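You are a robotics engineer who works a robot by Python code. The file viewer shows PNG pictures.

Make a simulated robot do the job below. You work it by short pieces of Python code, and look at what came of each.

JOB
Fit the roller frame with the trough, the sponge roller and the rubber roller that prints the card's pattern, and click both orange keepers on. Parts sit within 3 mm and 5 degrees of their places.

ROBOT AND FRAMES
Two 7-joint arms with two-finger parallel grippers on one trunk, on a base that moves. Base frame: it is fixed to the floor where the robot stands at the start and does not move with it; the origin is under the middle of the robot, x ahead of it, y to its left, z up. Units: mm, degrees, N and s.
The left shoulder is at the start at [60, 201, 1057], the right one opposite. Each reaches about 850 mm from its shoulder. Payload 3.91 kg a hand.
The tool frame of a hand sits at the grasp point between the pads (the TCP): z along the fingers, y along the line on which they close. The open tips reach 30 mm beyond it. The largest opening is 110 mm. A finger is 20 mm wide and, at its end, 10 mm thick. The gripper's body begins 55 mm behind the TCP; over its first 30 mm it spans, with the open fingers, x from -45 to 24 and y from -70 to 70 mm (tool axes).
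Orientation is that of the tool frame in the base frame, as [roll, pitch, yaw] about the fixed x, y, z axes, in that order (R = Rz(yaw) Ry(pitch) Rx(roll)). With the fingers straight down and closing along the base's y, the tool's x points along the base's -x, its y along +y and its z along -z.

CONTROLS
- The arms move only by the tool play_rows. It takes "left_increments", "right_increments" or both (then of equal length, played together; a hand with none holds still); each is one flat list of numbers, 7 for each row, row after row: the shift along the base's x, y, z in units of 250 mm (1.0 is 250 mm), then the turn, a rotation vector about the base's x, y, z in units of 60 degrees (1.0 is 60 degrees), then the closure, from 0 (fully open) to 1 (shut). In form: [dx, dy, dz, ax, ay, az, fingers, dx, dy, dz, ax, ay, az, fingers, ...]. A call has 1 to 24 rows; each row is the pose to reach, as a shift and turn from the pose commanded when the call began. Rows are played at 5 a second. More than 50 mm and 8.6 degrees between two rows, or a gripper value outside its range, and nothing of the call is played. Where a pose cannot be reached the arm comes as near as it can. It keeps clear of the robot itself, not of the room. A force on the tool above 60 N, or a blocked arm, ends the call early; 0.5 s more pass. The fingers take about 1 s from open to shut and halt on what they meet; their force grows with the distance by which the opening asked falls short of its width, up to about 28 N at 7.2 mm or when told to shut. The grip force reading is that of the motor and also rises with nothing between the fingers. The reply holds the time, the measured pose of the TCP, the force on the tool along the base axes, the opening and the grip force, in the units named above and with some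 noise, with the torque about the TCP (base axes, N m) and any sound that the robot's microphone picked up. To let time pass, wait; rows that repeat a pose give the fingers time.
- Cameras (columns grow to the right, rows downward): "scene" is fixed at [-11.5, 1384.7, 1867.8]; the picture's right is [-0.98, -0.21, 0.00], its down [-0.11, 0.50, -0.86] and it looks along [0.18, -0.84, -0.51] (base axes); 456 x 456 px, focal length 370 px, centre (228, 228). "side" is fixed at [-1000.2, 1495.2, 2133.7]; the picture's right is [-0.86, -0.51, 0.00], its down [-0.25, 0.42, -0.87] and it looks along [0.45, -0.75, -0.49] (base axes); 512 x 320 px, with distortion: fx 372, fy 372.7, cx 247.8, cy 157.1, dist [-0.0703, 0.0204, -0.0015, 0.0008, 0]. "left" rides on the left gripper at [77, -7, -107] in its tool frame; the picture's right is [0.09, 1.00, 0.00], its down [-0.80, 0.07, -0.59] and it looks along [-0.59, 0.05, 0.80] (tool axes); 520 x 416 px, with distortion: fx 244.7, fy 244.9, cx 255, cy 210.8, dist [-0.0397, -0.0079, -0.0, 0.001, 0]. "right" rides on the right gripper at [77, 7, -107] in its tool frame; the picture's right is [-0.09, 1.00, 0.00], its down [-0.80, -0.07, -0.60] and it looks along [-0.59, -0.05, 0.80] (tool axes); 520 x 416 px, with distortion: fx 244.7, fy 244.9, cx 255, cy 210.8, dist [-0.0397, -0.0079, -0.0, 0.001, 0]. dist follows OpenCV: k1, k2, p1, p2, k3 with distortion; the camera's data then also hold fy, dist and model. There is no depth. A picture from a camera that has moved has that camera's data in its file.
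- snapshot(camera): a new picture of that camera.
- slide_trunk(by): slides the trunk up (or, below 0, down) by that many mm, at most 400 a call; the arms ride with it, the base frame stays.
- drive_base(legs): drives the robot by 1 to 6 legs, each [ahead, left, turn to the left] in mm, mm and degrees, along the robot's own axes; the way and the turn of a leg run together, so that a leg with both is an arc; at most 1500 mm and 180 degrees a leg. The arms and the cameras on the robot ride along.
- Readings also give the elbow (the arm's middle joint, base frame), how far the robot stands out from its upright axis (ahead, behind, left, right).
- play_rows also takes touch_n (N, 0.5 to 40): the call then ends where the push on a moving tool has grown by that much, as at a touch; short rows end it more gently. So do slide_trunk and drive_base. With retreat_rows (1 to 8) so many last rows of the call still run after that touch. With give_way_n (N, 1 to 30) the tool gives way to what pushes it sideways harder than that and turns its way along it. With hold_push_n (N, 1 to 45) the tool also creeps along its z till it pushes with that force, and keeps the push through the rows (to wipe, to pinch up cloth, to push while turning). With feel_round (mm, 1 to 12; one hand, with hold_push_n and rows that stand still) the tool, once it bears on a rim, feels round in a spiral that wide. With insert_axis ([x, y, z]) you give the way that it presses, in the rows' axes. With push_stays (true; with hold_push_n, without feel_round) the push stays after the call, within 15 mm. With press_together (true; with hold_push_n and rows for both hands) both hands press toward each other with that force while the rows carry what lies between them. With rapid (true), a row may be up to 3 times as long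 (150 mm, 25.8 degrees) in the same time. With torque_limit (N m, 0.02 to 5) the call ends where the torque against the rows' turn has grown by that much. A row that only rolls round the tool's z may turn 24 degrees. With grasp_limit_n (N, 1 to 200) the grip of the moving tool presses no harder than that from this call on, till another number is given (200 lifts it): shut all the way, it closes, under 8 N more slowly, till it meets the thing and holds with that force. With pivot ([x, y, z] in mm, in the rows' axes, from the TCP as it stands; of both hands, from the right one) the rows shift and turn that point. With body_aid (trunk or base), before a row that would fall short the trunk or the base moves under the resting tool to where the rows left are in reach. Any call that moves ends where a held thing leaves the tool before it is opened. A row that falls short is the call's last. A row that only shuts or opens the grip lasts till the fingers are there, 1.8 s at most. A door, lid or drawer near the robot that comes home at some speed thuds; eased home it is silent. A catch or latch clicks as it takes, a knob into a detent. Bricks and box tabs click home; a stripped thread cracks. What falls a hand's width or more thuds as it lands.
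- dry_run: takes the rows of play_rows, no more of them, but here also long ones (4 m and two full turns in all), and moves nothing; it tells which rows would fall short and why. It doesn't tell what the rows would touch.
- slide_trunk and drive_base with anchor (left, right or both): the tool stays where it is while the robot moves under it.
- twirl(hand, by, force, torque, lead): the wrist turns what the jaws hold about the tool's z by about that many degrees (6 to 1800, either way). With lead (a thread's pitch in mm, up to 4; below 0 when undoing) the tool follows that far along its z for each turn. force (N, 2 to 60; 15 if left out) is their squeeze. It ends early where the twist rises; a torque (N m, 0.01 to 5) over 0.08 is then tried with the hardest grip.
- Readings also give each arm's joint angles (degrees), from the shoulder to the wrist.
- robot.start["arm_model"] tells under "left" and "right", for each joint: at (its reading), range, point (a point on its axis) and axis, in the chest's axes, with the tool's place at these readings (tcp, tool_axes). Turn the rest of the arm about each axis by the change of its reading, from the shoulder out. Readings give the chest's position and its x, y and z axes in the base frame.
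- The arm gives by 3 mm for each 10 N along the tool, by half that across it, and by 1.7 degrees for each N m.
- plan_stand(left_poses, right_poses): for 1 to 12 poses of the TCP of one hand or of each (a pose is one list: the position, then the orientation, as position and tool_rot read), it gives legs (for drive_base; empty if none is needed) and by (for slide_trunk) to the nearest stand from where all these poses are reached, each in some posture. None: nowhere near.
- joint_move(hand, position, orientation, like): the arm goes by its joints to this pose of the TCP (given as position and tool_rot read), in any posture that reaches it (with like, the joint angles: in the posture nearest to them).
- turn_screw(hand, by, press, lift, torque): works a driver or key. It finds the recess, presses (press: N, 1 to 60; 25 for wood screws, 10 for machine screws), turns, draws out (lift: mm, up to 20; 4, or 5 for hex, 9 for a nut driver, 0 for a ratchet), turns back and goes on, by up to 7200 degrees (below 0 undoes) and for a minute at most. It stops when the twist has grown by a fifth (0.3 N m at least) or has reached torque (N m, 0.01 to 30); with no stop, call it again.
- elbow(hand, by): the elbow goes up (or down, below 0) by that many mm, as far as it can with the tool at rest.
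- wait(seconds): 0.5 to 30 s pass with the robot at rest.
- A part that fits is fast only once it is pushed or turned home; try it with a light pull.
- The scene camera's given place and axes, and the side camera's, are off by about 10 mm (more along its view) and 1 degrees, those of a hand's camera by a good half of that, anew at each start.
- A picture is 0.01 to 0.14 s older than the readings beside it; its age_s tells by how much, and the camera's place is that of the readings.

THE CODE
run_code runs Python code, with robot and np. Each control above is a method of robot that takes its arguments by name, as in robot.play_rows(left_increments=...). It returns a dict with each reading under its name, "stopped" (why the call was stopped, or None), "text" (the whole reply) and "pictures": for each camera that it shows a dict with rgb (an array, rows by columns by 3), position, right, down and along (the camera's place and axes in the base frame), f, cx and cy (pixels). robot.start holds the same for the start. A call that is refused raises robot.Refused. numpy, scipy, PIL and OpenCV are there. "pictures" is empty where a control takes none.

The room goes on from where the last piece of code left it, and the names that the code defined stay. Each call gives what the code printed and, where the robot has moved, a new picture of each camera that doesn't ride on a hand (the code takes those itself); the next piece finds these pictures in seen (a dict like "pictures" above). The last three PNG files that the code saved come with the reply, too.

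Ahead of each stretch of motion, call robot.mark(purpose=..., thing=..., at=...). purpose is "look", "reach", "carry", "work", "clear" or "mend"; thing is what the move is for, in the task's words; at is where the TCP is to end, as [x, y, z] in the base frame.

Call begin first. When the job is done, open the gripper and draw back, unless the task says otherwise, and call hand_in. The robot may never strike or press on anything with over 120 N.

Request:
begin()

```text
The code runs in /workdir/runs/start0.
t: 0.0
left_position: [410.2, 174.7, 1111.3]
left_tool_rot: [-180.0, 0.1, -179.9]
left_contact_force: [-1.3, -0.2, 1.4]
left_torque: [-0.03, 0.03, -0.01]
left_gripper_width: 110.0
left_gripper_force: 0.0
left_joint angles: [-18.6, 12.0, -0.5, 96.0, -19.3, 79.1, 23.0]
left_elbow: [126.6, 293.5, 1372.0]
right_position: [354.0, -131.4, 1147.5]
right_tool_rot: [180.0, -0.1, 180.0]
right_contact_force: [0.4, 0.0, -0.6]
right_torque: [-0.01, -0.01, 0.0]
right_gripper_width: 110.2
right_gripper_force: 0.0
right_joint angles: [-18.5, 6.2, 12.5, 99.1, -18.5, 85.7, 34.2]
right_elbow: [91.8, -303.6, 1377.3]
trunk travel left (down, up): [-501.0, 89.0]
robot x, y, heading: [1.2, -1.7, -0.1]
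stands out: [459.0, 287.0, 364.0, 380.0]
chest position: [1.1, 0.3, 1057.1]
chest axes: [[1.0, 0.0, -0.0013], [0.0, 1.0, 0.0], [0.0013, 0.0, 1.0]]
at 0 s; pictures: scene, side
```

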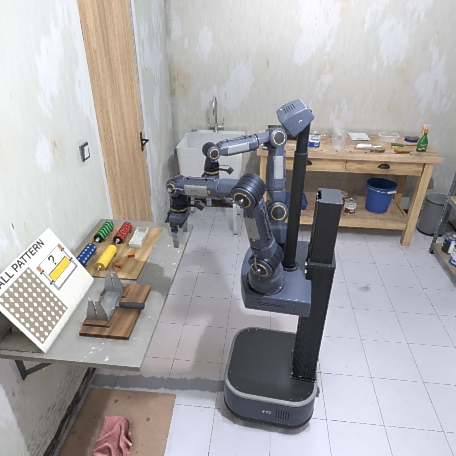

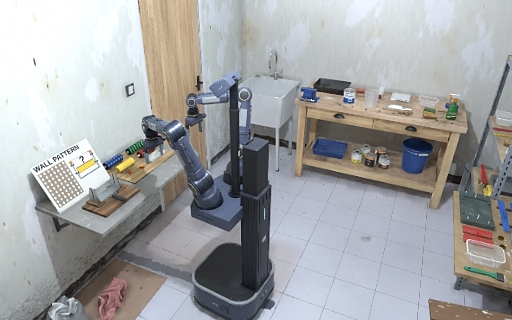

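```python
from PIL import Image
import cv2
print(robot.start.keys())
def save(p,name,crop=None,scale=2):
    a=p['rgb'] if isinstance(p,dict) else p
    a=np.asarray(a).astype(np.uint8)
    if crop: a=a[crop[1]:crop[3],crop[0]:crop[2]]
    a=cv2.resize(a,None,fx=scale,fy=scale,interpolation=cv2.INTER_CUBIC)
    Image.fromarray(a).save(name)
L0=robot.snapshot(camera='left'); R0=robot.snapshot(camera='right')
print(L0['text'])
L0=L0['pictures']['left'];R0=R0['pictures']['right']
print({k:v for k,v in L0.items() if k!='rgb'})
S0=robot.start['pictures']['scene']; D0=robot.start['pictures']['side']
save(L0,'l.png');save(R0,'r.png');save(S0,'s.png',(0,200,200,380),5)
print(robot.start['arm_model'])
```

```text
dict_keys(['stopped', 'text', 't', 'left_position', 'left_tool_rot', 'left_contact_force', 'left_torque', 'left_gripper_width', 'left_gripper_force', 'left_joint angles', 'left_elbow', 'right_position', 'right_tool_rot', 'right_contact_force', 'right_torque', 'right_gripper_width', 'right_gripper_force', 'right_joint angles', 'right_elbow', 'trunk travel left (down, up)', 'robot x, y, heading', 'stands out', 'chest position', 'chest axes', 'pictures', 'arm_model'])
taken
{'position': array([ 331.7,  167. , 1215.1]), 'right': array([-8.94e-02,  9.96e-01, -1.00e-04]), 'down': array([0.8012, 0.0721, 0.5941]), 'along': array([ 0.5917,  0.053 , -0.8044]), 'f': 244.7, 'cx': 255.0, 'cy': 210.8, 'fy': 244.9, 'dist': array([-0.0397, -0.0079, -0.    ,  0.001 ,  0.    ]), 'model': 'radial', 'age_s': 0.103}
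{'left': {'at': [-18.65, 12.01, -0.52, 95.97, -19.28, 79.09, 22.99], 'range': [[-129.0, 129.0], [-84.0, 118.0], [-147.0, 147.0], [2.0, 152.0], [-164.0, 164.0], [-115.0, 115.0], [-172.0, 172.0]], 'point': [[58.8, 146.2, -150.9], [58.6, 201.4, 0.3], [78.5, 229.0, 95.8], [124.8, 293.6, 318.7], [215.1, 255.3, 300.0], [407.0, 173.9, 260.2], [407.1, 173.9, 190.2]], 'axis': [[-0.0012, 0.3429, 0.9394], [0.3202, 0.8901, -0.3244], [-0.196, -0.2728, -0.9419], [0.3118, 0.8933, -0.3236], [-0.9043, 0.3836, 0.1875], [0.3906, 0.9206, 0.0008], [-0.0019, 0.0, 1.0]], 'slides': [False, False, False, False, False, False, False], 'tcp': [407.4, 173.9, 55.2], 'tool_axes': [[-1.0, 0.0001, -0.0019], [0.0001, 1.0, 0.0], [0.0019, 0.0, -1.0]]}, 'right': {'at': [-18.5, 6.21, 12.45, 99.13, -18.49, 85.7, 34.17], 'range': [[-129.0, 129.0], [-84.0, 118.0], [-147.0, 147.0], [2.0, 152.0], [-164.0, 164.0], [-115.0, 115.0], [-172.0, 172.0]], 'point': [[58.8, -146.3, -150.9], [58.6, -201.5, 0.3], [68.9, -232.8, 96.2], [92.9, -305.8, 320.0], [175.3, -249.9, 312.6], [350.4, -131.1, 297.0], [350.5, -131.1, 227.0]], 'axis': [[0.0012, 0.3429, -0.9394], [-0.3177, 0.8908, 0.3248], [0.1014, -0.3087, 0.9458], [-0.5135, 0.798, 0.3155], [0.8252, 0.56, -0.0735], [-0.5616, 0.8274, -0.0008], [0.0016, 0.0002, -1.0]], 'slides': [False, False, False, False, False, False, False], 'tcp': [350.7, -131.0, 92.0], 'tool_axes': [[-1.0, 0.0001, -0.0016], [0.0001, 1.0, 0.0002], [0.0016, 0.0002, -1.0]]}}
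at 0 s; pictures: l.png, r.png, s.png
```

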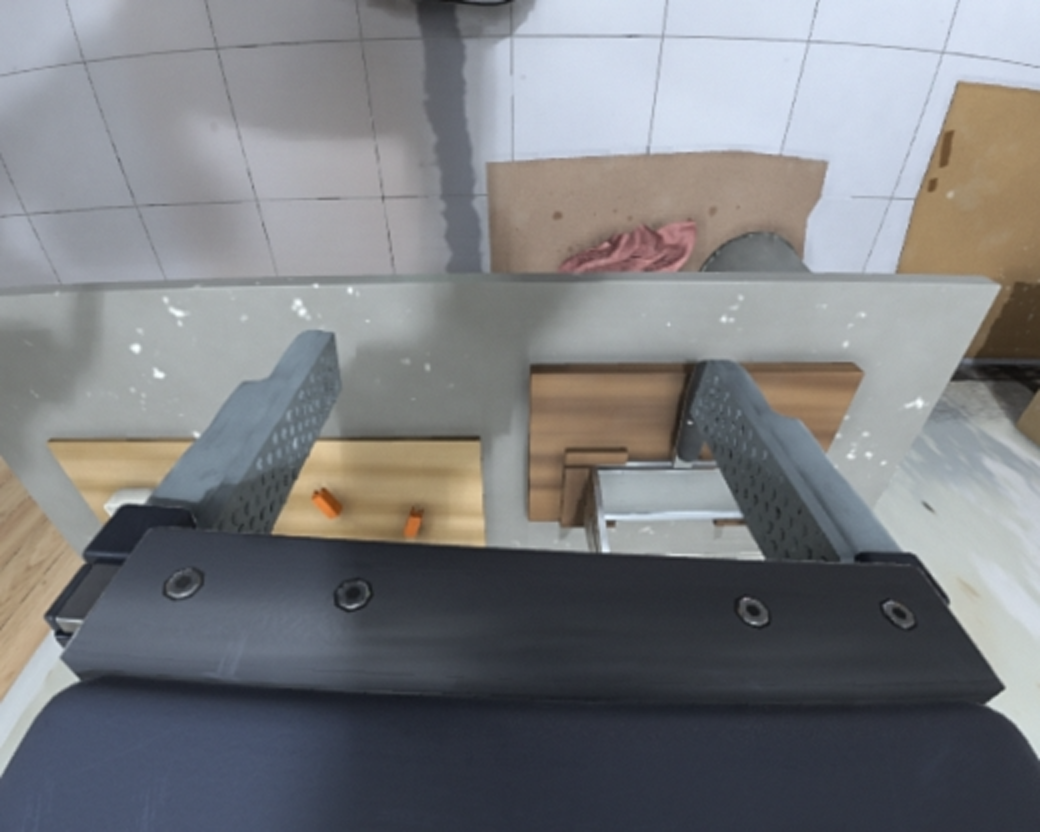

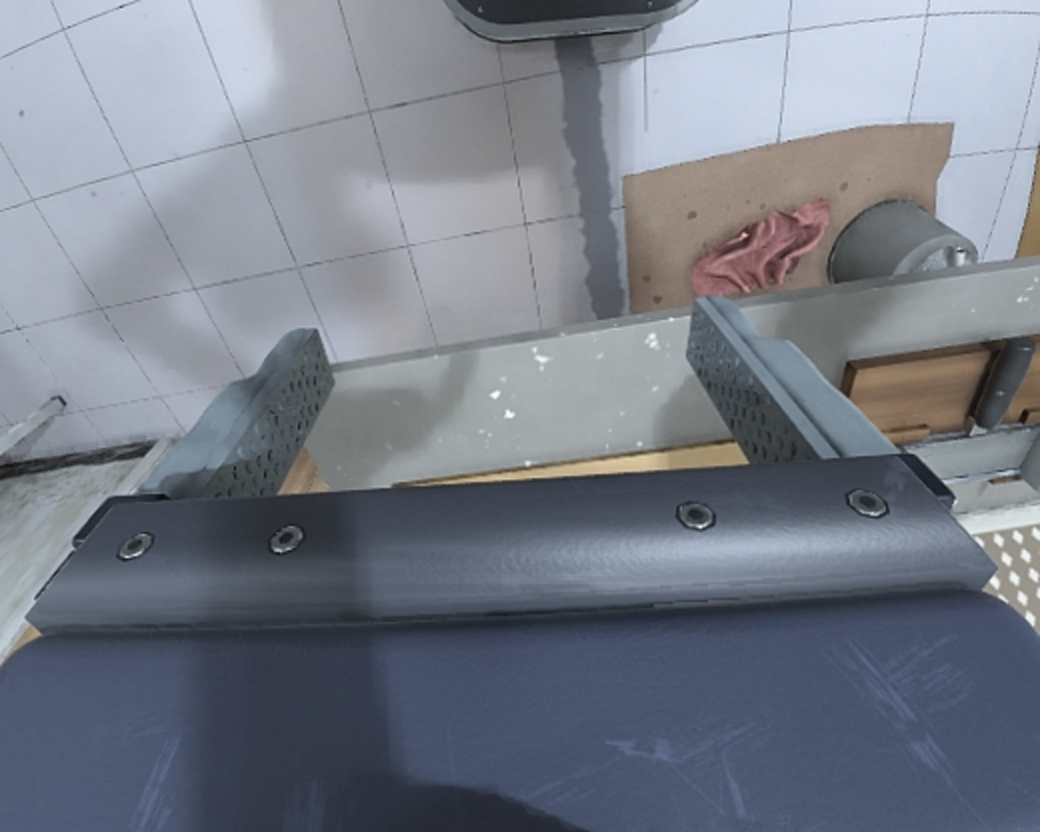

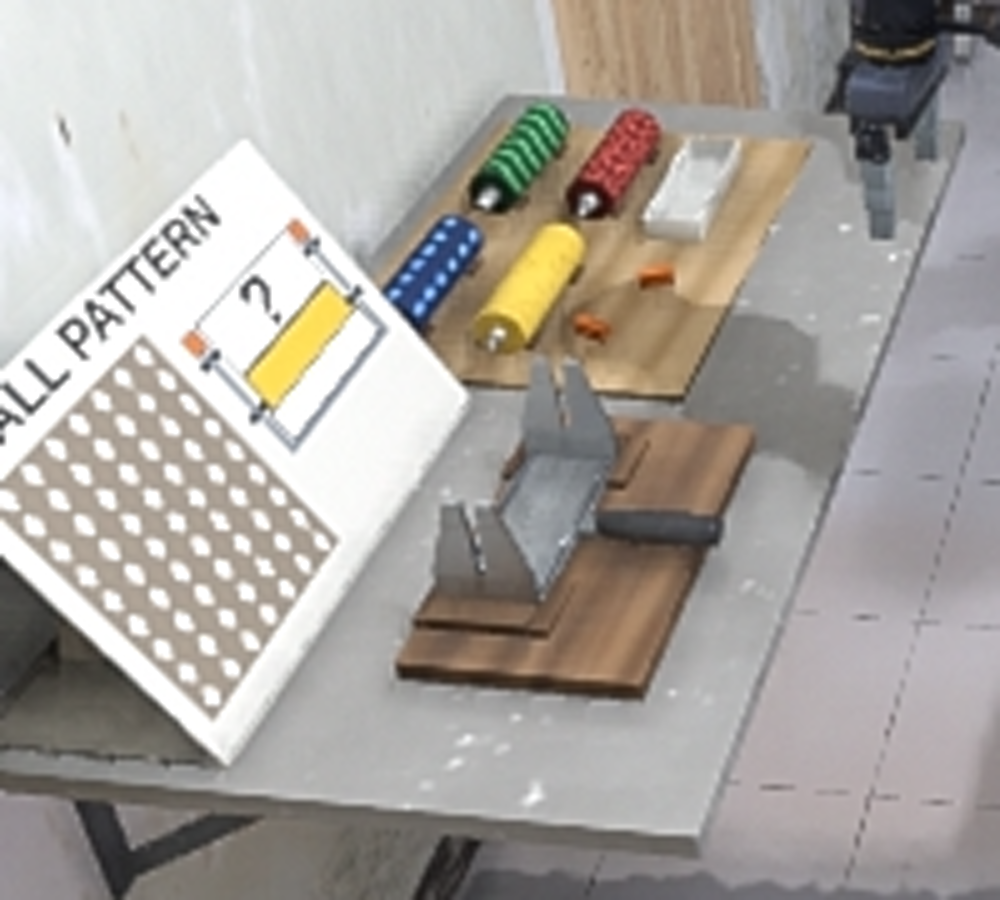

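```python
from scipy.spatial.transform import Rotation as Rot
np.set_printoptions(precision=1,suppress=True)
def Kd(p):
    K=np.array([[p['f'],0,p['cx']],[0,p.get('fy',p['f']),p['cy']],[0,0,1.]])
    d=np.array(p['dist'],float) if p.get('dist') is not None else np.zeros(5)
    return K,d
def camR(p):
    M=np.array([p['right'],p['down'],p['along']],float)
    U,_,Vt=np.linalg.svd(M); return U@Vt
def ray(p,u,v):
    K,d=Kd(p)
    n=cv2.undistortPointsIter(np.array([[[u,v]]],float),K,d,None,None,(3,50,1e-9))[0,0]
    r=camR(p).T@np.array([n[0],n[1],1.]); return np.array(p['position'],float),r/np.linalg.norm(r)
def onz(p,u,v,z):
    o,r=ray(p,u,v); return o+r*(z-o[2])/r[2]
def proj(p,X):
    K,d=Kd(p); X=np.atleast_2d(np.array(X,float))
    Xc=(X-np.array(p['position']))@camR(p).T
    return cv2.projectPoints(Xc,np.zeros(3),np.zeros(3),K,d)[0][:,0]
def tri(*obs):
    A=np.zeros((3,3));b=np.zeros(3);rs=[]
    for p,u,v in obs:
        o,r=ray(p,u,v);M=np.eye(3)-np.outer(r,r);A+=M;b+=M@o;rs.append((o,M))
    X=np.linalg.solve(A,b)
    return X,[round(float(np.linalg.norm(M@(X-o))),1) for o,M in rs]
print({k:v for k,v in S0.items() if k!='rgb'})
print('board near-left',tri((S0,645/5,200+687/5),(L0,863/2,372/2)))
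print('board near-right',tri((S0,755/5,200+427/5),(L0,530/2,372/2),(R0,855/2,368/2)))
print('table corner',tri((S0,700/5,200+838/5),(L0,1000/2,284/2)))
print('keeper1',tri((S0,591/5,200+326/5),(L0,414/2,522/2)))
print('keeper2',tri((S0,656/5,200+275/5),(L0,326/2,502/2)))
print('mat corner',tri((S0,686/5,200+397/5),(L0,480/2,440/2)))
save(D0,'d.png',(20,125,190,235),6)
save(S0,'s.png',(65,210,165,285),10)
save(S0,'s2.png',(70,260,160,345),10)
```

```text
{'position': array([ -11.5, 1384.7, 1867.8]), 'right': array([-1. , -0.2,  0. ]), 'down': array([-0.1,  0.5, -0.9]), 'along': array([ 0.2, -0.8, -0.5]), 'f': 369.9, 'cx': 228.0, 'cy': 228.0, 'age_s': 0.126}
board near-left (array([538.8, 523. , 822.7]), [5.8, 5.8])
board near-right (array([572.6, 215.2, 811.8]), [11.9, 8.6, 9.8])
table corner (array([449. , 625.7, 805.5]), [9.4, 9.4])
keeper1 (array([806.6,  88.3, 796.7]), [0.1, 0.1])
keeper2 (array([793.4, -23.4, 783.3]), [1.3, 1.3])
mat corner (array([674.6, 163.9, 790.1]), [1.6, 1.6])
at 0 s; pictures: d.png, s.png, s2.png
```

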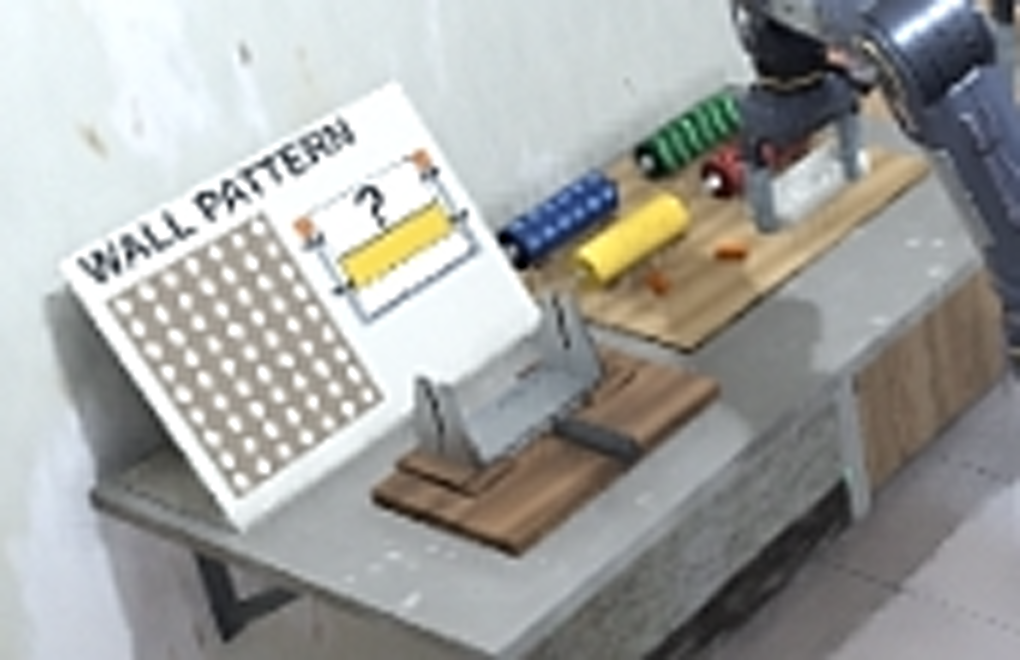

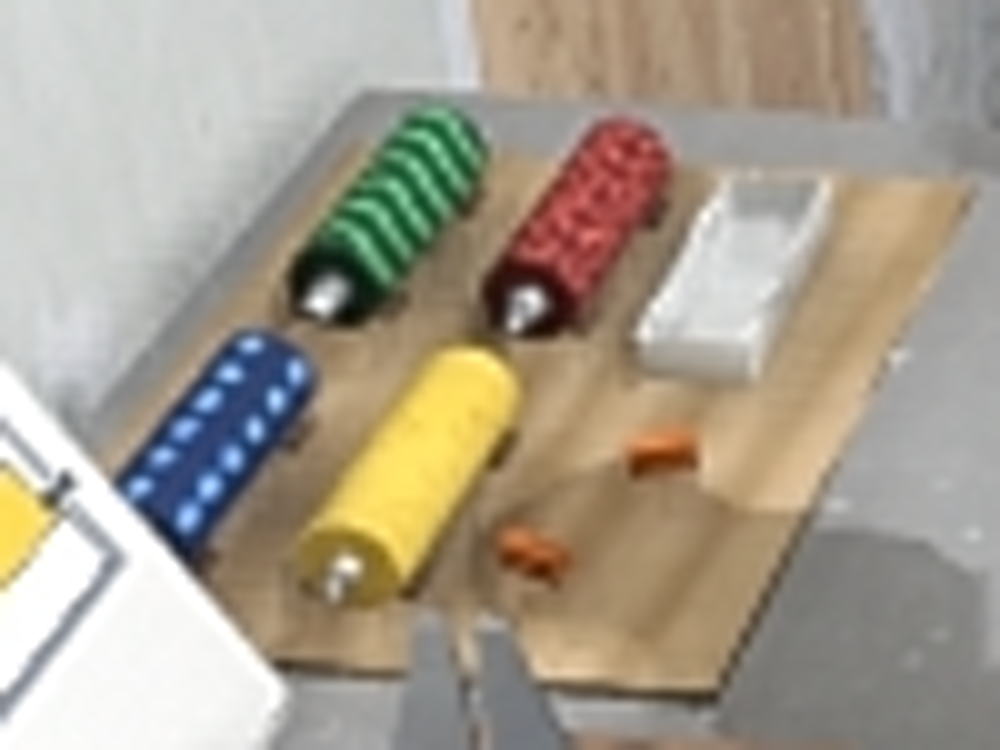

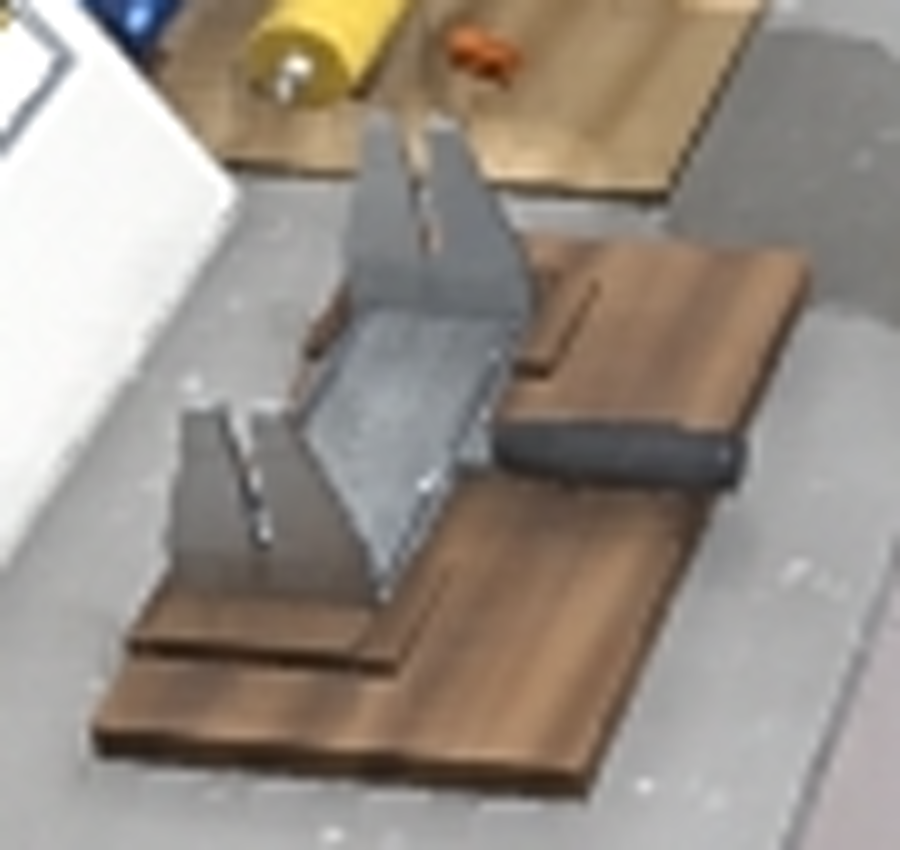

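```python
def sS(x,y): return (S0,65+(x+.5)/10-.5,210+(y+.5)/10-.5)
def sS2(x,y): return (S0,70+(x+.5)/10-.5,260+(y+.5)/10-.5)
def sD(x,y): return (D0,20+(x+.5)/6-.5,125+(y+.5)/6-.5)
for n,a,b in [('green pin',sS(318,300),sD(645,162)),('red pin',sS(520,315),sD(714,181)),('yellow pin',sS(340,580),sD(583,268)),('k1',sS(532,553),sD(657,283)),('k2',sS(663,452),sD(731,250)),
  ('board nl',sS2(592,775),sD(518,545)),('board nr',sS2(812,255),sD(720,382)),('board fl',sS2(93,732),sD(372,492)),('mat',sS(715,692),sD(688,347)),('slotL',sS2(265,545),sD(437,425)),('slotR',sS2(432,250),sD(565,335))]:
    print(n,tri(a,b),onz(*a,815))
for z in (800,820):
  print(z)
  print('table edge',[onz(L0,u/2,v/2,z) for u,v in [(0,297),(500,280),(1000,284)]],[onz(R0,u/2,v/2,z) for u,v in [(335,372),(690,312),(1040,262)]])
  print('mat',[onz(L0,u/2,v/2,z) for u,v in [(48,441),(480,440)]])
  print('board',[onz(L0,u/2,v/2,z) for u,v in [(530,372),(863,372),(528,520)]])
for n,a,z in [('trough',sS(640,335),840),('trough',sS(760,345),840),('trough',sS(830,182),840),('trough',sS(725,178),840),('yellow',sS(410,465),840),('blue',sS(215,450),840),('red',sS(580,220),840),('green',sS(395,210),840)]:
    print(n,onz(*a,z))
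```

```text
green pin (array([1049.1, -137.9,  790.1]), [17.5, 17.5]) [1008.3  -73.9  815. ]
red pin (array([ 931.1, -142.3,  793.9]), [17.8, 17.8]) [897.6 -82.6 815. ]
yellow pin (array([906. ,  93.9, 795.9]), [19.7, 19.7]) [874.7 146.5 815. ]
k1 (array([828.9,  51.3, 785.1]), [13.2, 13.2]) [796.2 108.1 815. ]
k2 (array([801.8, -41.1, 788.7]), [15.1, 15.1]) [771.   17.6 815. ]
board nl (array([564.8, 482.7, 800.1]), [13.9, 13.9]) [551.1 513.1 815. ]
board nr (array([604.7, 172.5, 795.2]), [13.9, 13.9]) [585.9 215.1 815. ]
board fl (array([766.4, 497.8, 793.8]), [13.8, 13.8]) [743.8 532.6 815. ]
mat (array([694.8, 133.3, 786.6]), [14.6, 14.6]) [667.6 187.6 815. ]
slotL (array([706.7, 448.7, 863.1]), [17.7, 17.7]) [730.6 429.  815. ]
slotR (array([736.6, 259. , 852.2]), [19.1, 19.1]) [751.2 246.8 815. ]
800
table edge [array([ 534.8, -298.1,  800. ]), array([485.2, 171.9, 800. ]), array([440.7, 627.3, 800. ])] [array([ 527.4, -334.8,  800. ]), array([491. ,  38.3, 800. ]), array([461.1, 387.3, 800. ])]
mat [array([ 711.9, -330.2,  800. ]), array([664.6, 164.2, 800. ])]
board [array([575.1, 208.5, 800. ]), array([543.9, 541. , 800. ]), array([786. , 230.1, 800. ])]
820
table edge [array([ 525.1, -275.7,  820. ]), array([477.8, 171.7, 820. ]), array([435.5, 605.1, 820. ])] [array([ 516.3, -325.5,  820. ]), array([481.6,  31.2, 820. ]), array([452.9, 364.8, 820. ])]
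mat [array([ 693.6, -306.2,  820. ]), array([648.6, 164.3, 820. ])]
board [array([563.3, 206.5, 820. ]), array([533.6, 523. , 820. ]), array([764.2, 227.1, 820. ])]
trough [808.  -43.3 840. ]
trough [744.8 -47.3 840. ]
trough [ 772.9 -205.1  840. ]
trough [ 830.3 -197.1  840. ]
yellow [866.6  85.5 840. ]
blue [964.7  93.6 840. ]
red [ 887.6 -140.3  840. ]
green [ 988.9 -129.2  840. ]
at 0 s; pictures: none, as the robot has not moved
```

```python
for n,(u,v) in {'card c1':(487,162),'card c2':(828,160),'rag1':(560,268),'rag2':(695,222),'bucket':(760,232),'basefront':(470,6)}.items(): print(n,onz(L0,u/2,v/2,0))
print('base front',onz(R0,560/2,38/2,200),onz(R0,560/2,38/2,100))
save(S0,'s.png',(200,220,360,440),5)
save(D0,'d.png',(170,160,300,320),6)
def ypose(p,yaw): return list(p)+[180,0,yaw]
pts=[(790,-125,835),(867,85,845),(965,94,845),(800,90,830),(700,350,860),(700,350,1000),(690,440,950)]
for yaw in (95.5,-84.5):
  for h in ('left','right'):
    r=robot.plan_stand(**{h+'_poses':[ypose(p,yaw) for p in pts]}); print(h,yaw,r['text'] if r else r)
```

```text
card c1 [511.4 131.   -0. ]
card c2 [427.3 898.4   0. ]
rag1 [736.4 329.3   0. ]
rag2 [594.3 635.    0. ]
bucket [600.4 801.1   0. ]
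basefront [234.8  79.4   0. ]
base front [238.6 -32.7 200. ] [235.  -24.1 100. ]
left 95.5 legs: [[450.0, -150.0, 0.0]]
by: -200.0
right 95.5 legs: [[450.0, 300.0, 0.0]]
by: -200.0
left -84.5 legs: [[450.0, -150.0, 0.0]]
by: -200.0
right -84.5 legs: [[450.0, 300.0, 0.0]]
by: -200.0
at 0 s; pictures: scene, side, s.png, d.png
```

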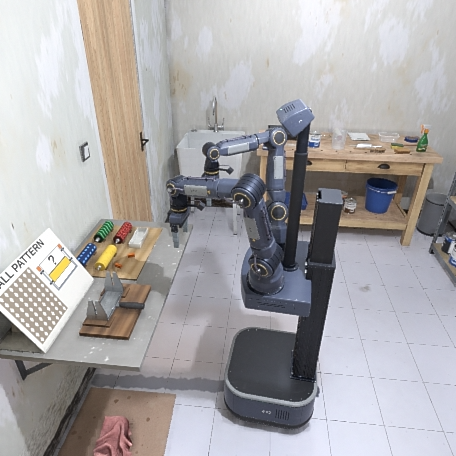

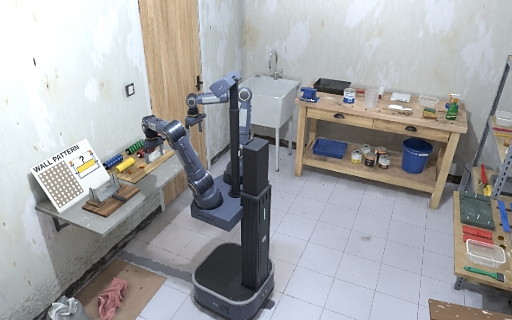

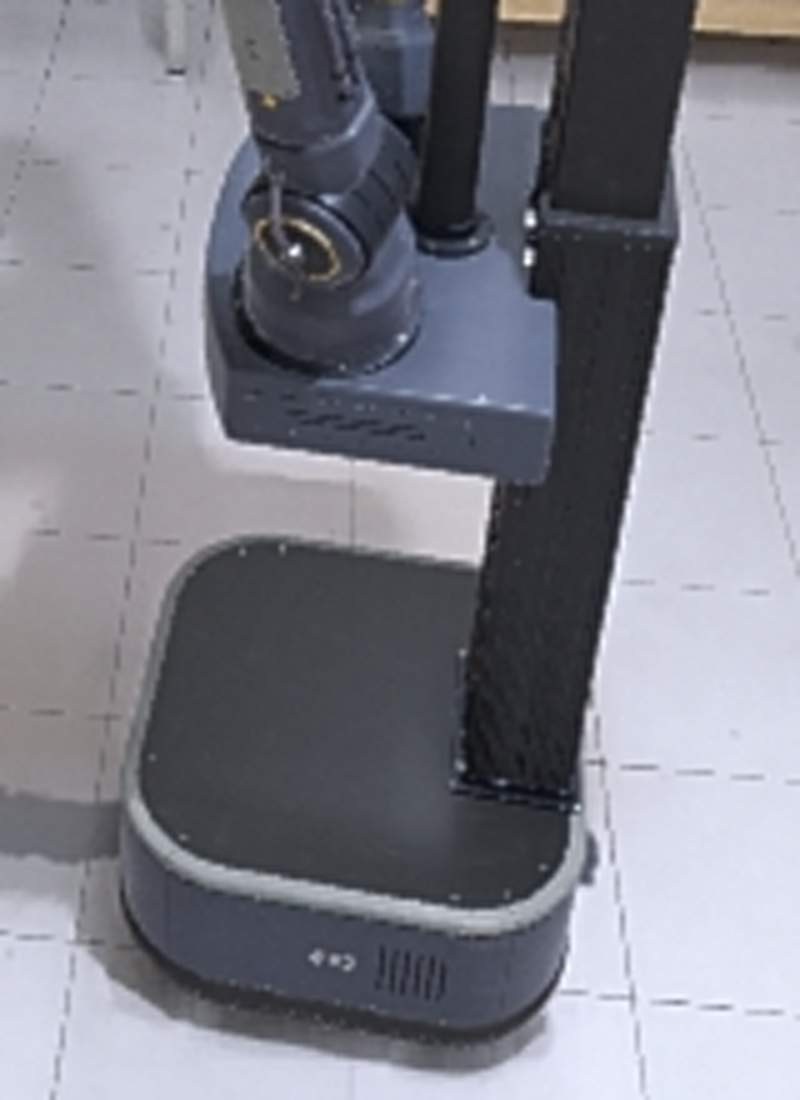

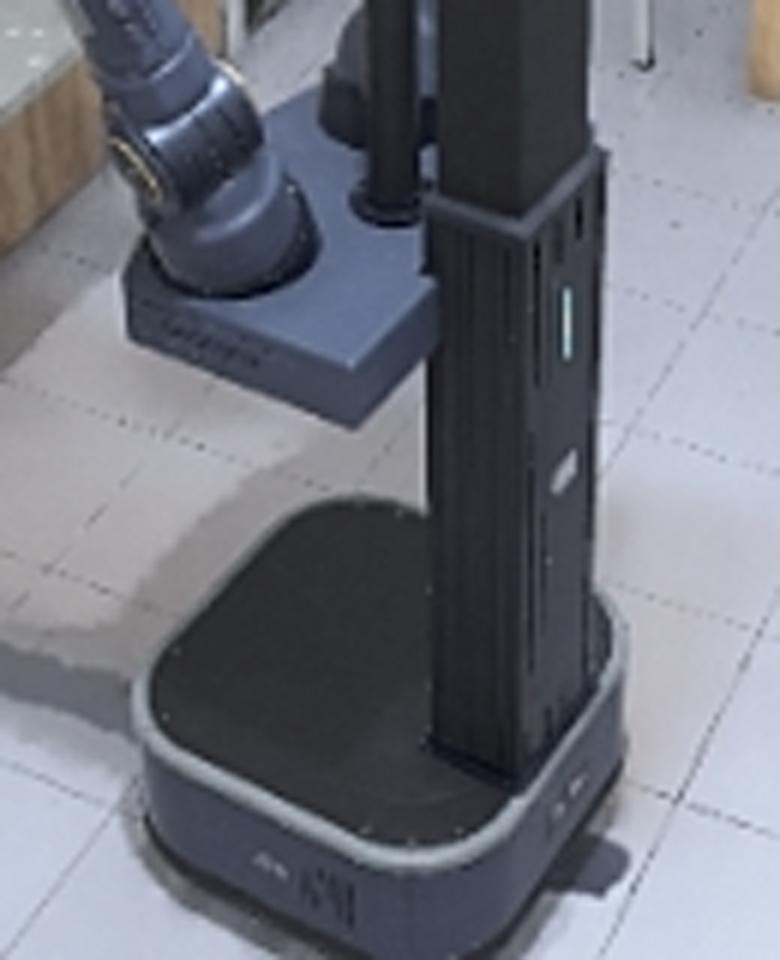

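```python
def a_(x,y): return (S0,200+(x+.5)/5-.5,220+(y+.5)/5-.5)
def b_(x,y): return (D0,170+(x+.5)/6-.5,160+(y+.5)/6-.5)
print('front bottom',tri(a_(228,437),b_(128,335)))
print('rear bottom',tri(a_(545,485),b_(355,428)))
print('rear top',tri(a_(550,415),b_(352,368)))
print('shoulder cap',tri(a_(295,250),b_(135,168)))
for z in (900,920): print(z,[onz(*a_(x,y),z) for x,y in [(222,372),(208,310),(210,250),(225,180),(250,135)]])
AM=robot.start['arm_model']
def fk(h,q):
    m=AM[h];R=np.eye(3);t=np.zeros(3);pts=[]
    for i in range(7):
        p=np.array(m['point'][i]);a=np.array(m['axis'][i]);a/=np.linalg.norm(a)
        pts.append(R@p+t)
        Ri=Rot.from_rotvec(a*np.radians(q[i]-m['at'][i])).as_matrix()
        t=R@(p-Ri@p)+t;R=R@Ri
    return R@np.array(m['tcp'])+t,R@np.array(m['tool_axes']).T,pts
from scipy.optimize import least_squares
def ik(h,P,Rt,chest,hd,q0=None):
    m=AM[h];Rc=Rot.from_euler('z',hd,degrees=True).as_matrix()
    Pc=Rc.T@(np.array(P)-chest);Rtc=Rc.T@Rt
    q0=np.array(m['at'] if q0 is None else q0,float);rg=np.array(m['range'])
    def f(q):
        p,R,_=fk(h,q);return np.r_[p-Pc,300*Rot.from_matrix(R@Rtc.T).as_rotvec(),0.02*(q-q0)]
    s=least_squares(f,np.clip(q0,rg[:,0]+1,rg[:,1]-1),bounds=(rg[:,0],rg[:,1]))
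    return s.x,np.linalg.norm(s.fun[:6])
def Rdown(yaw): return Rot.from_euler('xyz',[180,0,yaw],degrees=True).as_matrix()
for h,ch in (('left',(330,-80,1057)),('right',(310,250,1057))):
  for yaw in (95.5,-84.5):
    print(h,yaw);q=None
    for p in pts:
        q,e=ik(h,p,Rdown(yaw),np.array(ch),5.5,q);print('  ',p,q,round(e,1))
```

```text
front bottom (array([164.7, 203. , 776.4]), [14.4, 14.4])
rear bottom (array([-101.6,  207.2,  779.7]), [15.0, 15.0])
rear top (array([-97.8, 201.3, 846.8]), [12.4, 12.4])
shoulder cap (array([ 113.8,  227.3, 1002.2]), [14.2, 14.2])
900 [array([159.1, 284.3, 900. ]), array([183.4, 211.6, 900. ]), array([196.2, 131.9, 900. ]), array([201.3,  26.8, 900. ]), array([190.9, -50.3, 900. ])]
920 [array([155.5, 307. , 920. ]), array([179.4, 235.8, 920. ]), array([191.9, 157.7, 920. ]), array([196.9,  54.8, 920. ]), array([186.7, -20.6, 920. ])]
left 95.5
   (790, -125, 835) [-24.3  65.8  15.1  82.1 -40.2  52.2 -27.6] 0.0
   (867, 85, 845) [ -0.3  57.4  14.6  79.6 -40.5  54.9 -54.2] 0.0
   (965, 94, 845) [ -1.6  72.1  16.4  46.7 -38.2  69.7 -66.7] 0.0
   (800, 90, 830) [ -0.4  51.3  11.5  96.5 -43.2  44.7 -47.6] 0.0
   (700, 350, 860) [ 35.7  30.9  11.7 104.2 -36.9  42.4 -89.1] 0.0
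   (700, 350, 1000) [ 34.   15.5  16.8  98.2 -26.5  63.1 -96.6] 0.0
   (690, 440, 950) [  43.8   23.6   13.9   90.1  -26.6   58.9 -109.2] 0.0
left -84.5
   (790, -125, 835) [-49.2  67.6 -23.9  82.1   8.7  45.2 120.4] 0.0
   (867, 85, 845) [-25.3  59.7 -26.6  79.6   4.1  47.5  97.5] 0.0
   (965, 94, 845) [-17.2  73.3 -25.3  46.7   4.9  65.   96.6] 0.0
   (800, 90, 830) [-27.9  54.4 -27.3  96.5   3.7  36.3  97.4] 0.0
   (700, 350, 860) [  3.6  33.8 -30.8 104.2  -1.7  36.1  62.8] 0.0
   (700, 350, 1000) [ -6.4  17.2 -32.9  98.2 -10.5  59.2  70.2] 0.0
   (690, 440, 950) [ 10.9  25.7 -31.1  90.1  -3.4  55.   53.7] 0.0
right 95.5
   (790, -125, 835) [ 15.4  39.  -18.9  94.6  -9.1  38.3  67.4] 0.0
   (867, 85, 845) [-10.2  51.5 -19.3  84.8  -7.2  44.9  93.1] 0.0
   (965, 94, 845) [ -5.6  65.2 -17.1  54.3  -5.2  61.1  90.8] 0.0
   (800, 90, 830) [-14.1  47.2 -21.5 100.9  -7.9  33.9  95.7] 0.0
   (700, 350, 860) [-49.9  57.  -18.5  97.4  -0.4  39.7 128.2] 0.0
   (700, 350, 1000) [-55.2  42.2 -20.3  91.4  -2.4  61.  129.8] 0.0
   (690, 440, 950) [-57.8  56.8 -17.2  79.8   0.8  59.5 135.8] 0.0
right -84.5
   (790, -125, 835) [ 42.9  39.2  20.   94.6 -43.6  46.8 -87.8] 0.0
   (867, 85, 845) [ 14.4  51.5  19.2  84.8 -44.9  54.2 -62.3] 0.0
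   (965, 94, 845) [ 10.7  65.7  20.6  54.2 -42.6  67.6 -72.9] 0.0
   (800, 90, 830) [ 13.5  46.3  16.1 100.9 -48.4  44.5 -53.8] 0.0
   (700, 350, 860) [-22.7  57.1  18.9  97.3 -44.3  49.5 -19.1] 0.0
   (700, 350, 1000) [-23.4  43.4  26.4  91.4 -34.3  68.4 -25.8] 0.0
   (690, 440, 950) [-32.7  58.1  24.1  79.7 -36.7  66.7 -19.7] 0.0
at 0 s; pictures: none, as the robot has not moved
```

```python
print(proj(S0,[(410.2,234.7,1081.3),(410.2,114.7,1081.3),(81,259,1036)]),'seen',(175.8,247),(184.6,231.6),a_(295,250)[1:])
print([onz(*a_(x,y),880) for x,y in [(222,372),(208,310),(210,250),(225,180),(250,135),(550,415),(540,107)]])
print([onz(*a_(x,y),200) for x,y in [(125,790),(165,600),(580,850),(300,895),(300,538)]])
```

```text
[[183.8 241.2]
 [192.7 225.9]
 [266.5 264.7]] seen (175.8, 247) (184.6, 231.6) (258.6, 269.6)
[array([162.6, 261.6, 880. ]), array([187.5, 187.3, 880. ]), array([200.4, 106. , 880. ]), array([205.7,  -1.3, 880. ]), array([195. , -79.9, 880. ]), array([-95.5, 257.8, 880. ]), array([ -75.5, -188.1,  880. ])]
[array([268.7, 156.7, 200. ]), array([ 278.7, -104.5,  200. ]), array([-198.2,  129.5,  200. ]), array([ 72.8, 238.6, 200. ]), array([ 138., -234.,  200.])]
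at 0 s; pictures: none, as the robot has not moved
```

```python
PIC={}
def Rof(r,h): return Rot.from_euler('xyz',r[h+'_tool_rot'],degrees=True).as_matrix()
def snap(name,cam,n=1):
    rs=[robot.snapshot(camera=cam) for i in range(n)]
    ps=[r['pictures'][cam] for r in rs]
    p=dict(ps[-1])
    for k in ('rgb','position','right','down','along'): p[k]=np.mean([np.array(q[k],float) for q in ps],0)
    p['cam']=cam;PIC[name]=p;return p
def show(r,hs=('right',)):
    print('t',r['t'],'stopped',r['stopped'])
    for h in hs: print(h,r[h+'_position'],r[h+'_tool_rot'],'F',r[h+'_contact_force'],'T',r[h+'_torque'],'w',r[h+'_gripper_width'],r[h+'_gripper_force'])
    for l in r['text'].split('\n'):
        if not l.startswith(('left_','right_','t:','trunk','robot x','stands','chest')): print('  |',l)
robot.mark(purpose='reach',thing='trough',at=[642,33,1147])
r=robot.drive_base(legs=[[282,116,5.5]]);print(r['text'])
L1=snap('L1','left',4);R1=snap('R1','right',4)
save(L1,'l.png');save(R1,'r.png')
print(robot.snapshot(camera='left').keys())
```

```text
t: 2.4
left_position: [668.5, 341.7, 1111.8]
left_tool_rot: [-179.9, 0.0, -174.5]
left_contact_force: [0.4, -0.2, -0.6]
left_torque: [-0.03, 0.04, -0.01]
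left_gripper_width: 110.0
left_gripper_force: 0.0
left_joint angles: [-18.7, 12.1, -0.5, 95.9, -19.3, 79.2, 23.0]
left_elbow: [374.9, 433.5, 1373.6]
right_position: [642.1, 32.5, 1148.2]
right_tool_rot: [-179.9, -0.1, -174.6]
right_contact_force: [-0.1, -0.3, -0.3]
right_torque: [0.03, -0.01, -0.03]
right_gripper_width: 110.2
right_gripper_force: 0.1
right_joint angles: [-18.5, 6.3, 12.4, 99.1, -18.5, 85.7, 34.1]
right_elbow: [402.8, -165.8, 1374.6]
trunk travel left (down, up): [-501.0, 89.0]
robot x, y, heading: [274.0, 128.6, 5.4]
stands out: [460.0, 287.0, 364.0, 379.0]
chest position: [278.3, 129.8, 1057.6]
chest axes: [[0.9955, 0.0952, -0.0016], [-0.0952, 0.9955, -0.0001], [0.0015, 0.0002, 1.0]]
dict_keys(['stopped', 'text', 'taken', 'pictures'])
at 2 s; pictures: scene, side, l.png, r.png
```

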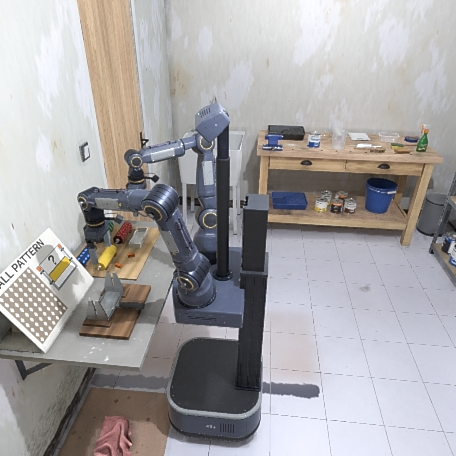

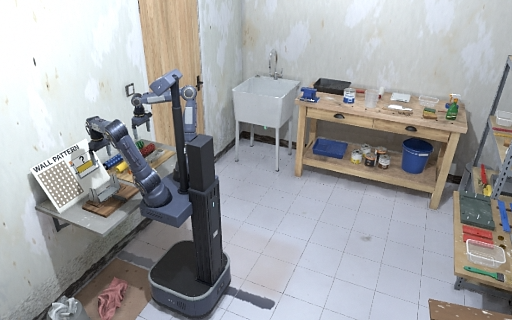

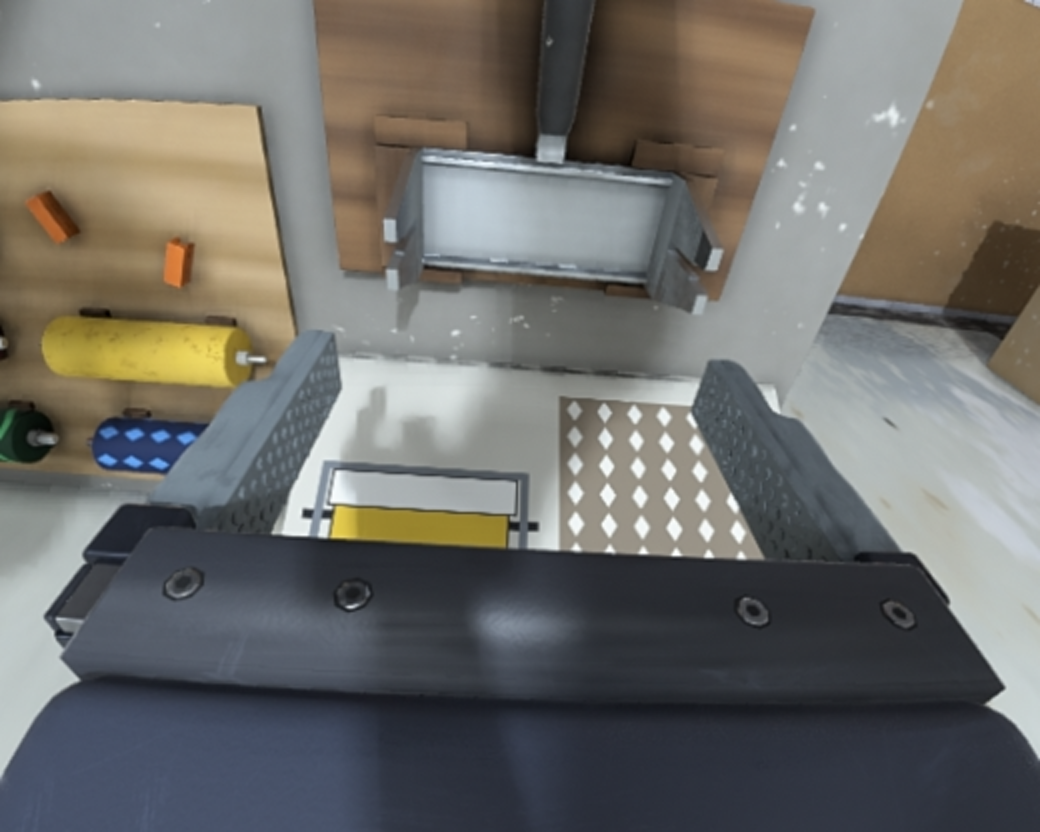

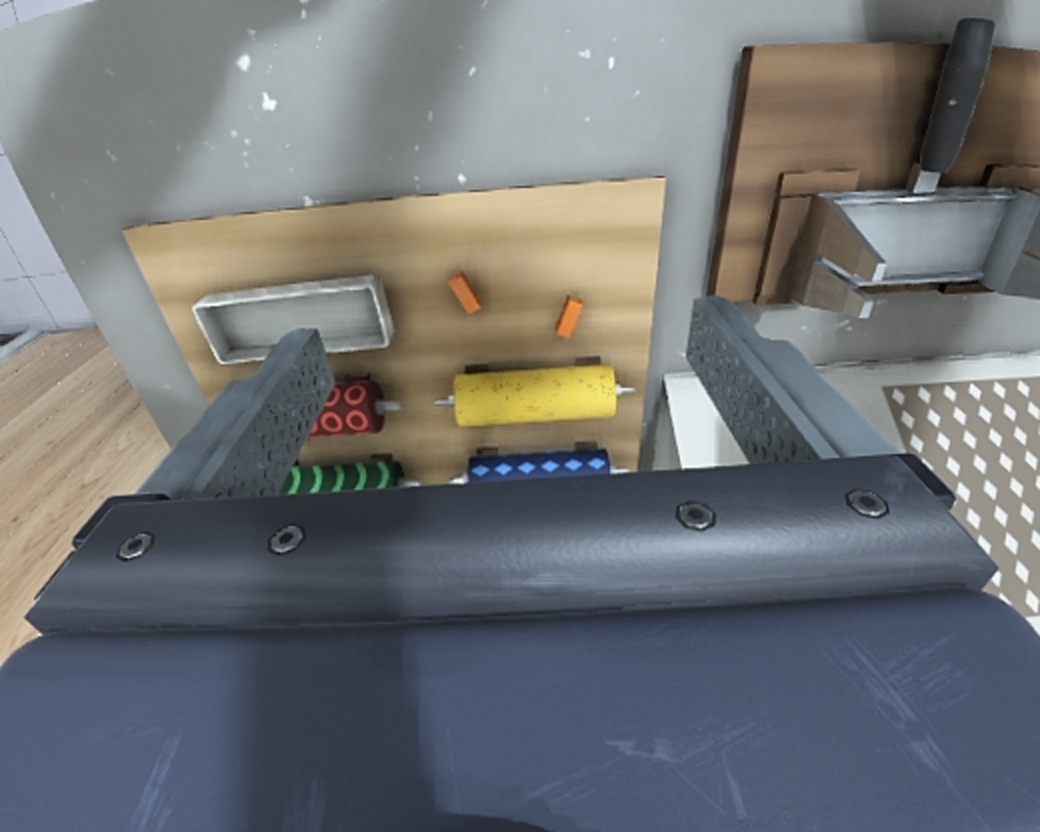

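```python
PIC['L0']=L0;PIC['R0']=R0;L0['cam']='left';R0['cam']='right'
ST1=r
def crop(p,box,s,pts=None,lines=None,gain=None):
    a=np.asarray(p['rgb'],np.float32)
    x0,y0,x1,y1=box
    M=np.array([[1/s,0,x0],[0,1/s,y0]],float)
    b=cv2.warpAffine(a,M,(int((x1-x0)*s),int((y1-y0)*s)),flags=cv2.INTER_CUBIC|cv2.WARP_INVERSE_MAP)
    if gain: b=(b-gain[0])*255/(gain[1]-gain[0])
    b=np.ascontiguousarray(np.clip(b,0,255).astype(np.uint8))
    f=lambda q:(int(round((q[0]-x0)*s)),int(round((q[1]-y0)*s)))
    if pts is not None:
        for q in pts: cv2.drawMarker(b,f(q),(255,0,255),cv2.MARKER_CROSS,9,1)
    if lines is not None:
        for l in lines:
            for q0,q1 in zip(l[:-1],l[1:]): cv2.line(b,f(q0),f(q1),(255,0,255),1,cv2.LINE_AA)
    return b
def zs(p,name,box,s,**k): Image.fromarray(crop(p,box,s,**k)).save(name)
zs(L1,'a.png',(180,50,380,170),6)
zs(R1,'b.png',(370,70,520,170),8)
zs(R1,'c.png',(85,120,325,250),5)
for p in (L1,R1):
    h=p['cam'];R=Rof(r,h);print(R.T@(p['position']-np.array(r[h+'_position'])),(camR(p)@R*1000))
a=[robot.snapshot(camera='left')['pictures']['left'] for i in range(3)]
print([q['position'] for q in a],np.std(a[0]['rgb'].astype(float)-a[1]['rgb']))
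```

```text
[  76.8   -6.  -104.2] [[  88.2  996.1   -1.8]
 [-802.    69.9 -593.3]
 [-590.8   53.8  805. ]]
[  77.7    5.6 -106.3] [[ -86.7  996.2   -0.2]
 [-802.   -69.9 -593.2]
 [-591.   -51.2  805.1]]
[array([ 592.6,  328.5, 1216. ]), array([ 592.6,  328.5, 1216. ]), array([ 592.6,  328.5, 1216. ])] 1.6185868454707555
at 2 s; pictures: a.png, b.png, c.png
```

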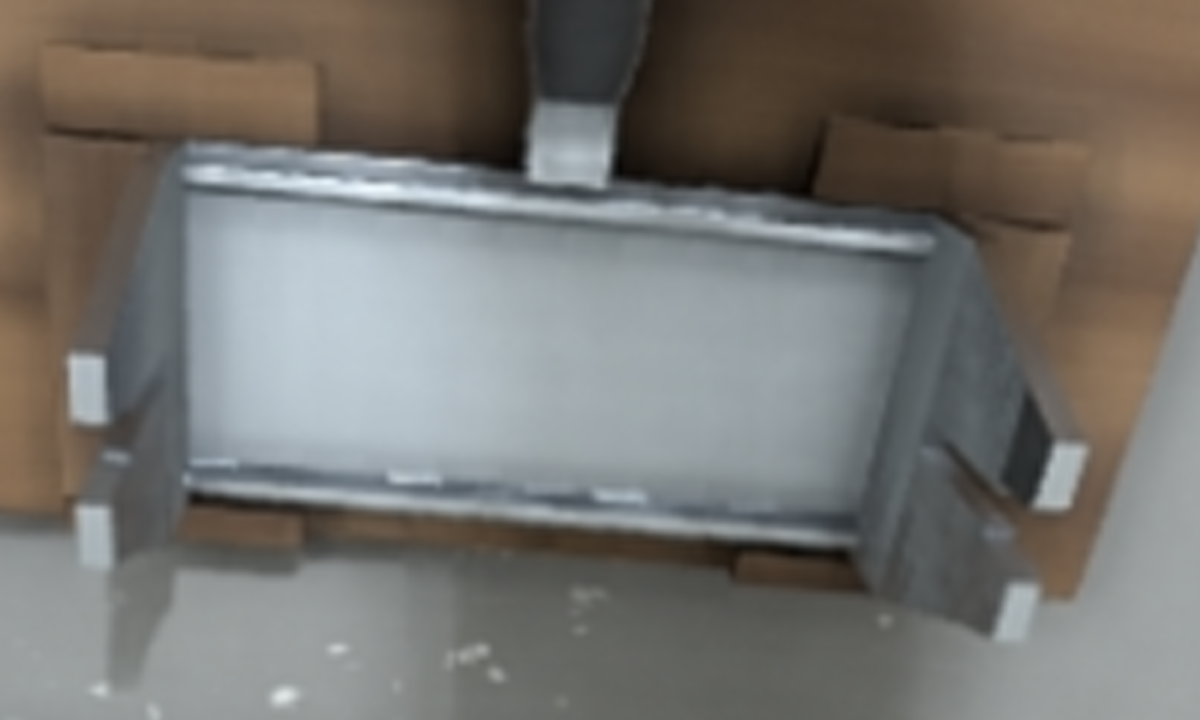

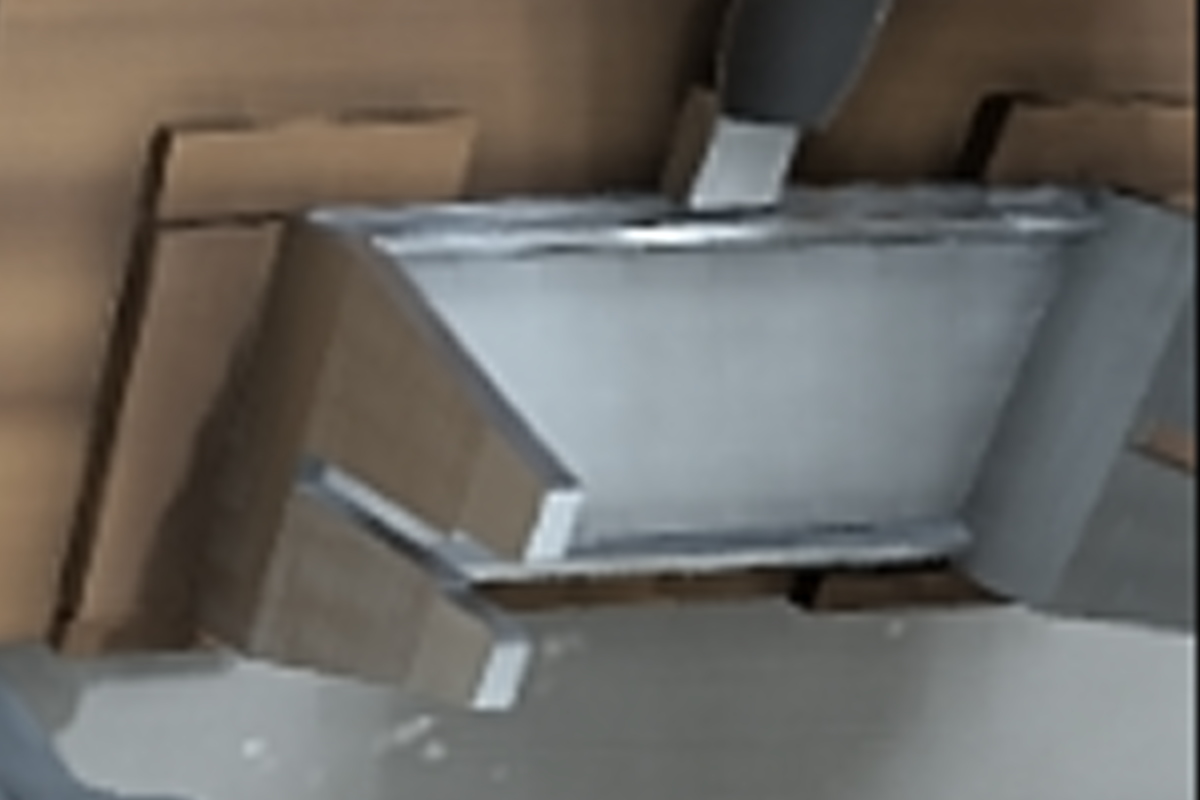

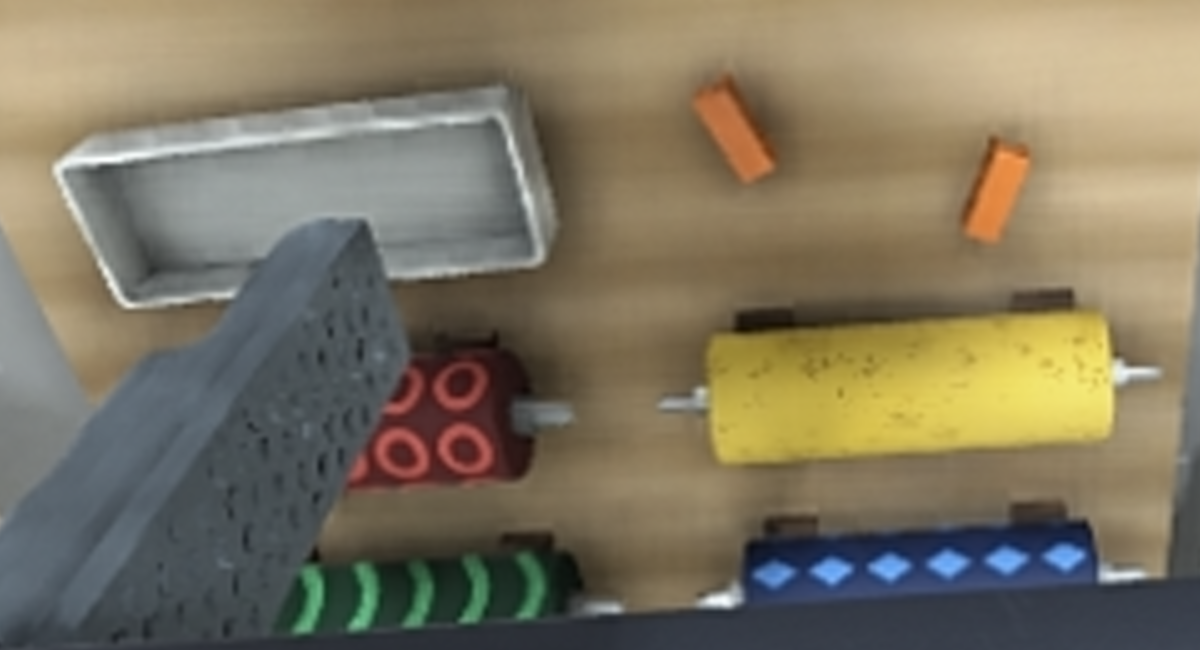

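```python
OBS={}
def add(pic,box,s,**pts):
    for k,(x,y) in pts.items(): OBS.setdefault(k,{})[pic]=(box[0]+x/s,box[1]+y/s)
add('L1',(180,50),6,pRn=(89,388),pRf=(95,536),pLn=(1060,476),pLf=(1016,611),neckR=(530,181),neckL=(608,187),blkR1=(42,47),blkR2=(318,62),blkL1=(833,117),blkL2=(1090,145))
add('R1',(370,70),8,pRn=(555,525),pRf=(502,676),neckR=(690,208),neckL=(778,206),blkR1=(172,130),blkR2=(478,116),blkL1=(1012,100))
for k,o in OBS.items():
    if len(o)>1: print(k,tri(*[(PIC[n],*uv) for n,uv in o.items()]))
zs(L1,'a.png',(0,40,170,250),5)
zs(R1,'b.png',(200,10,400,250),4)
zs(L0,'c.png',(140,170,440,290),4)
```

```text
pRn (array([672.6, 277.3, 940.1]), [3.4, 3.4])
pRf (array([699.9, 279.8, 940.2]), [3.7, 3.7])
neckR (array([638.8, 356.4, 839. ]), [2.5, 2.5])
neckL (array([636.9, 374.3, 840.3]), [2.2, 2.2])
blkR1 (array([630.4, 244.2, 838.2]), [3.6, 3.6])
blkR2 (array([624. , 305. , 838.4]), [2.3, 2.3])
blkL1 (array([613.9, 422.5, 833.1]), [1.9, 1.9])
at 2 s; pictures: a.png, b.png, c.png
```

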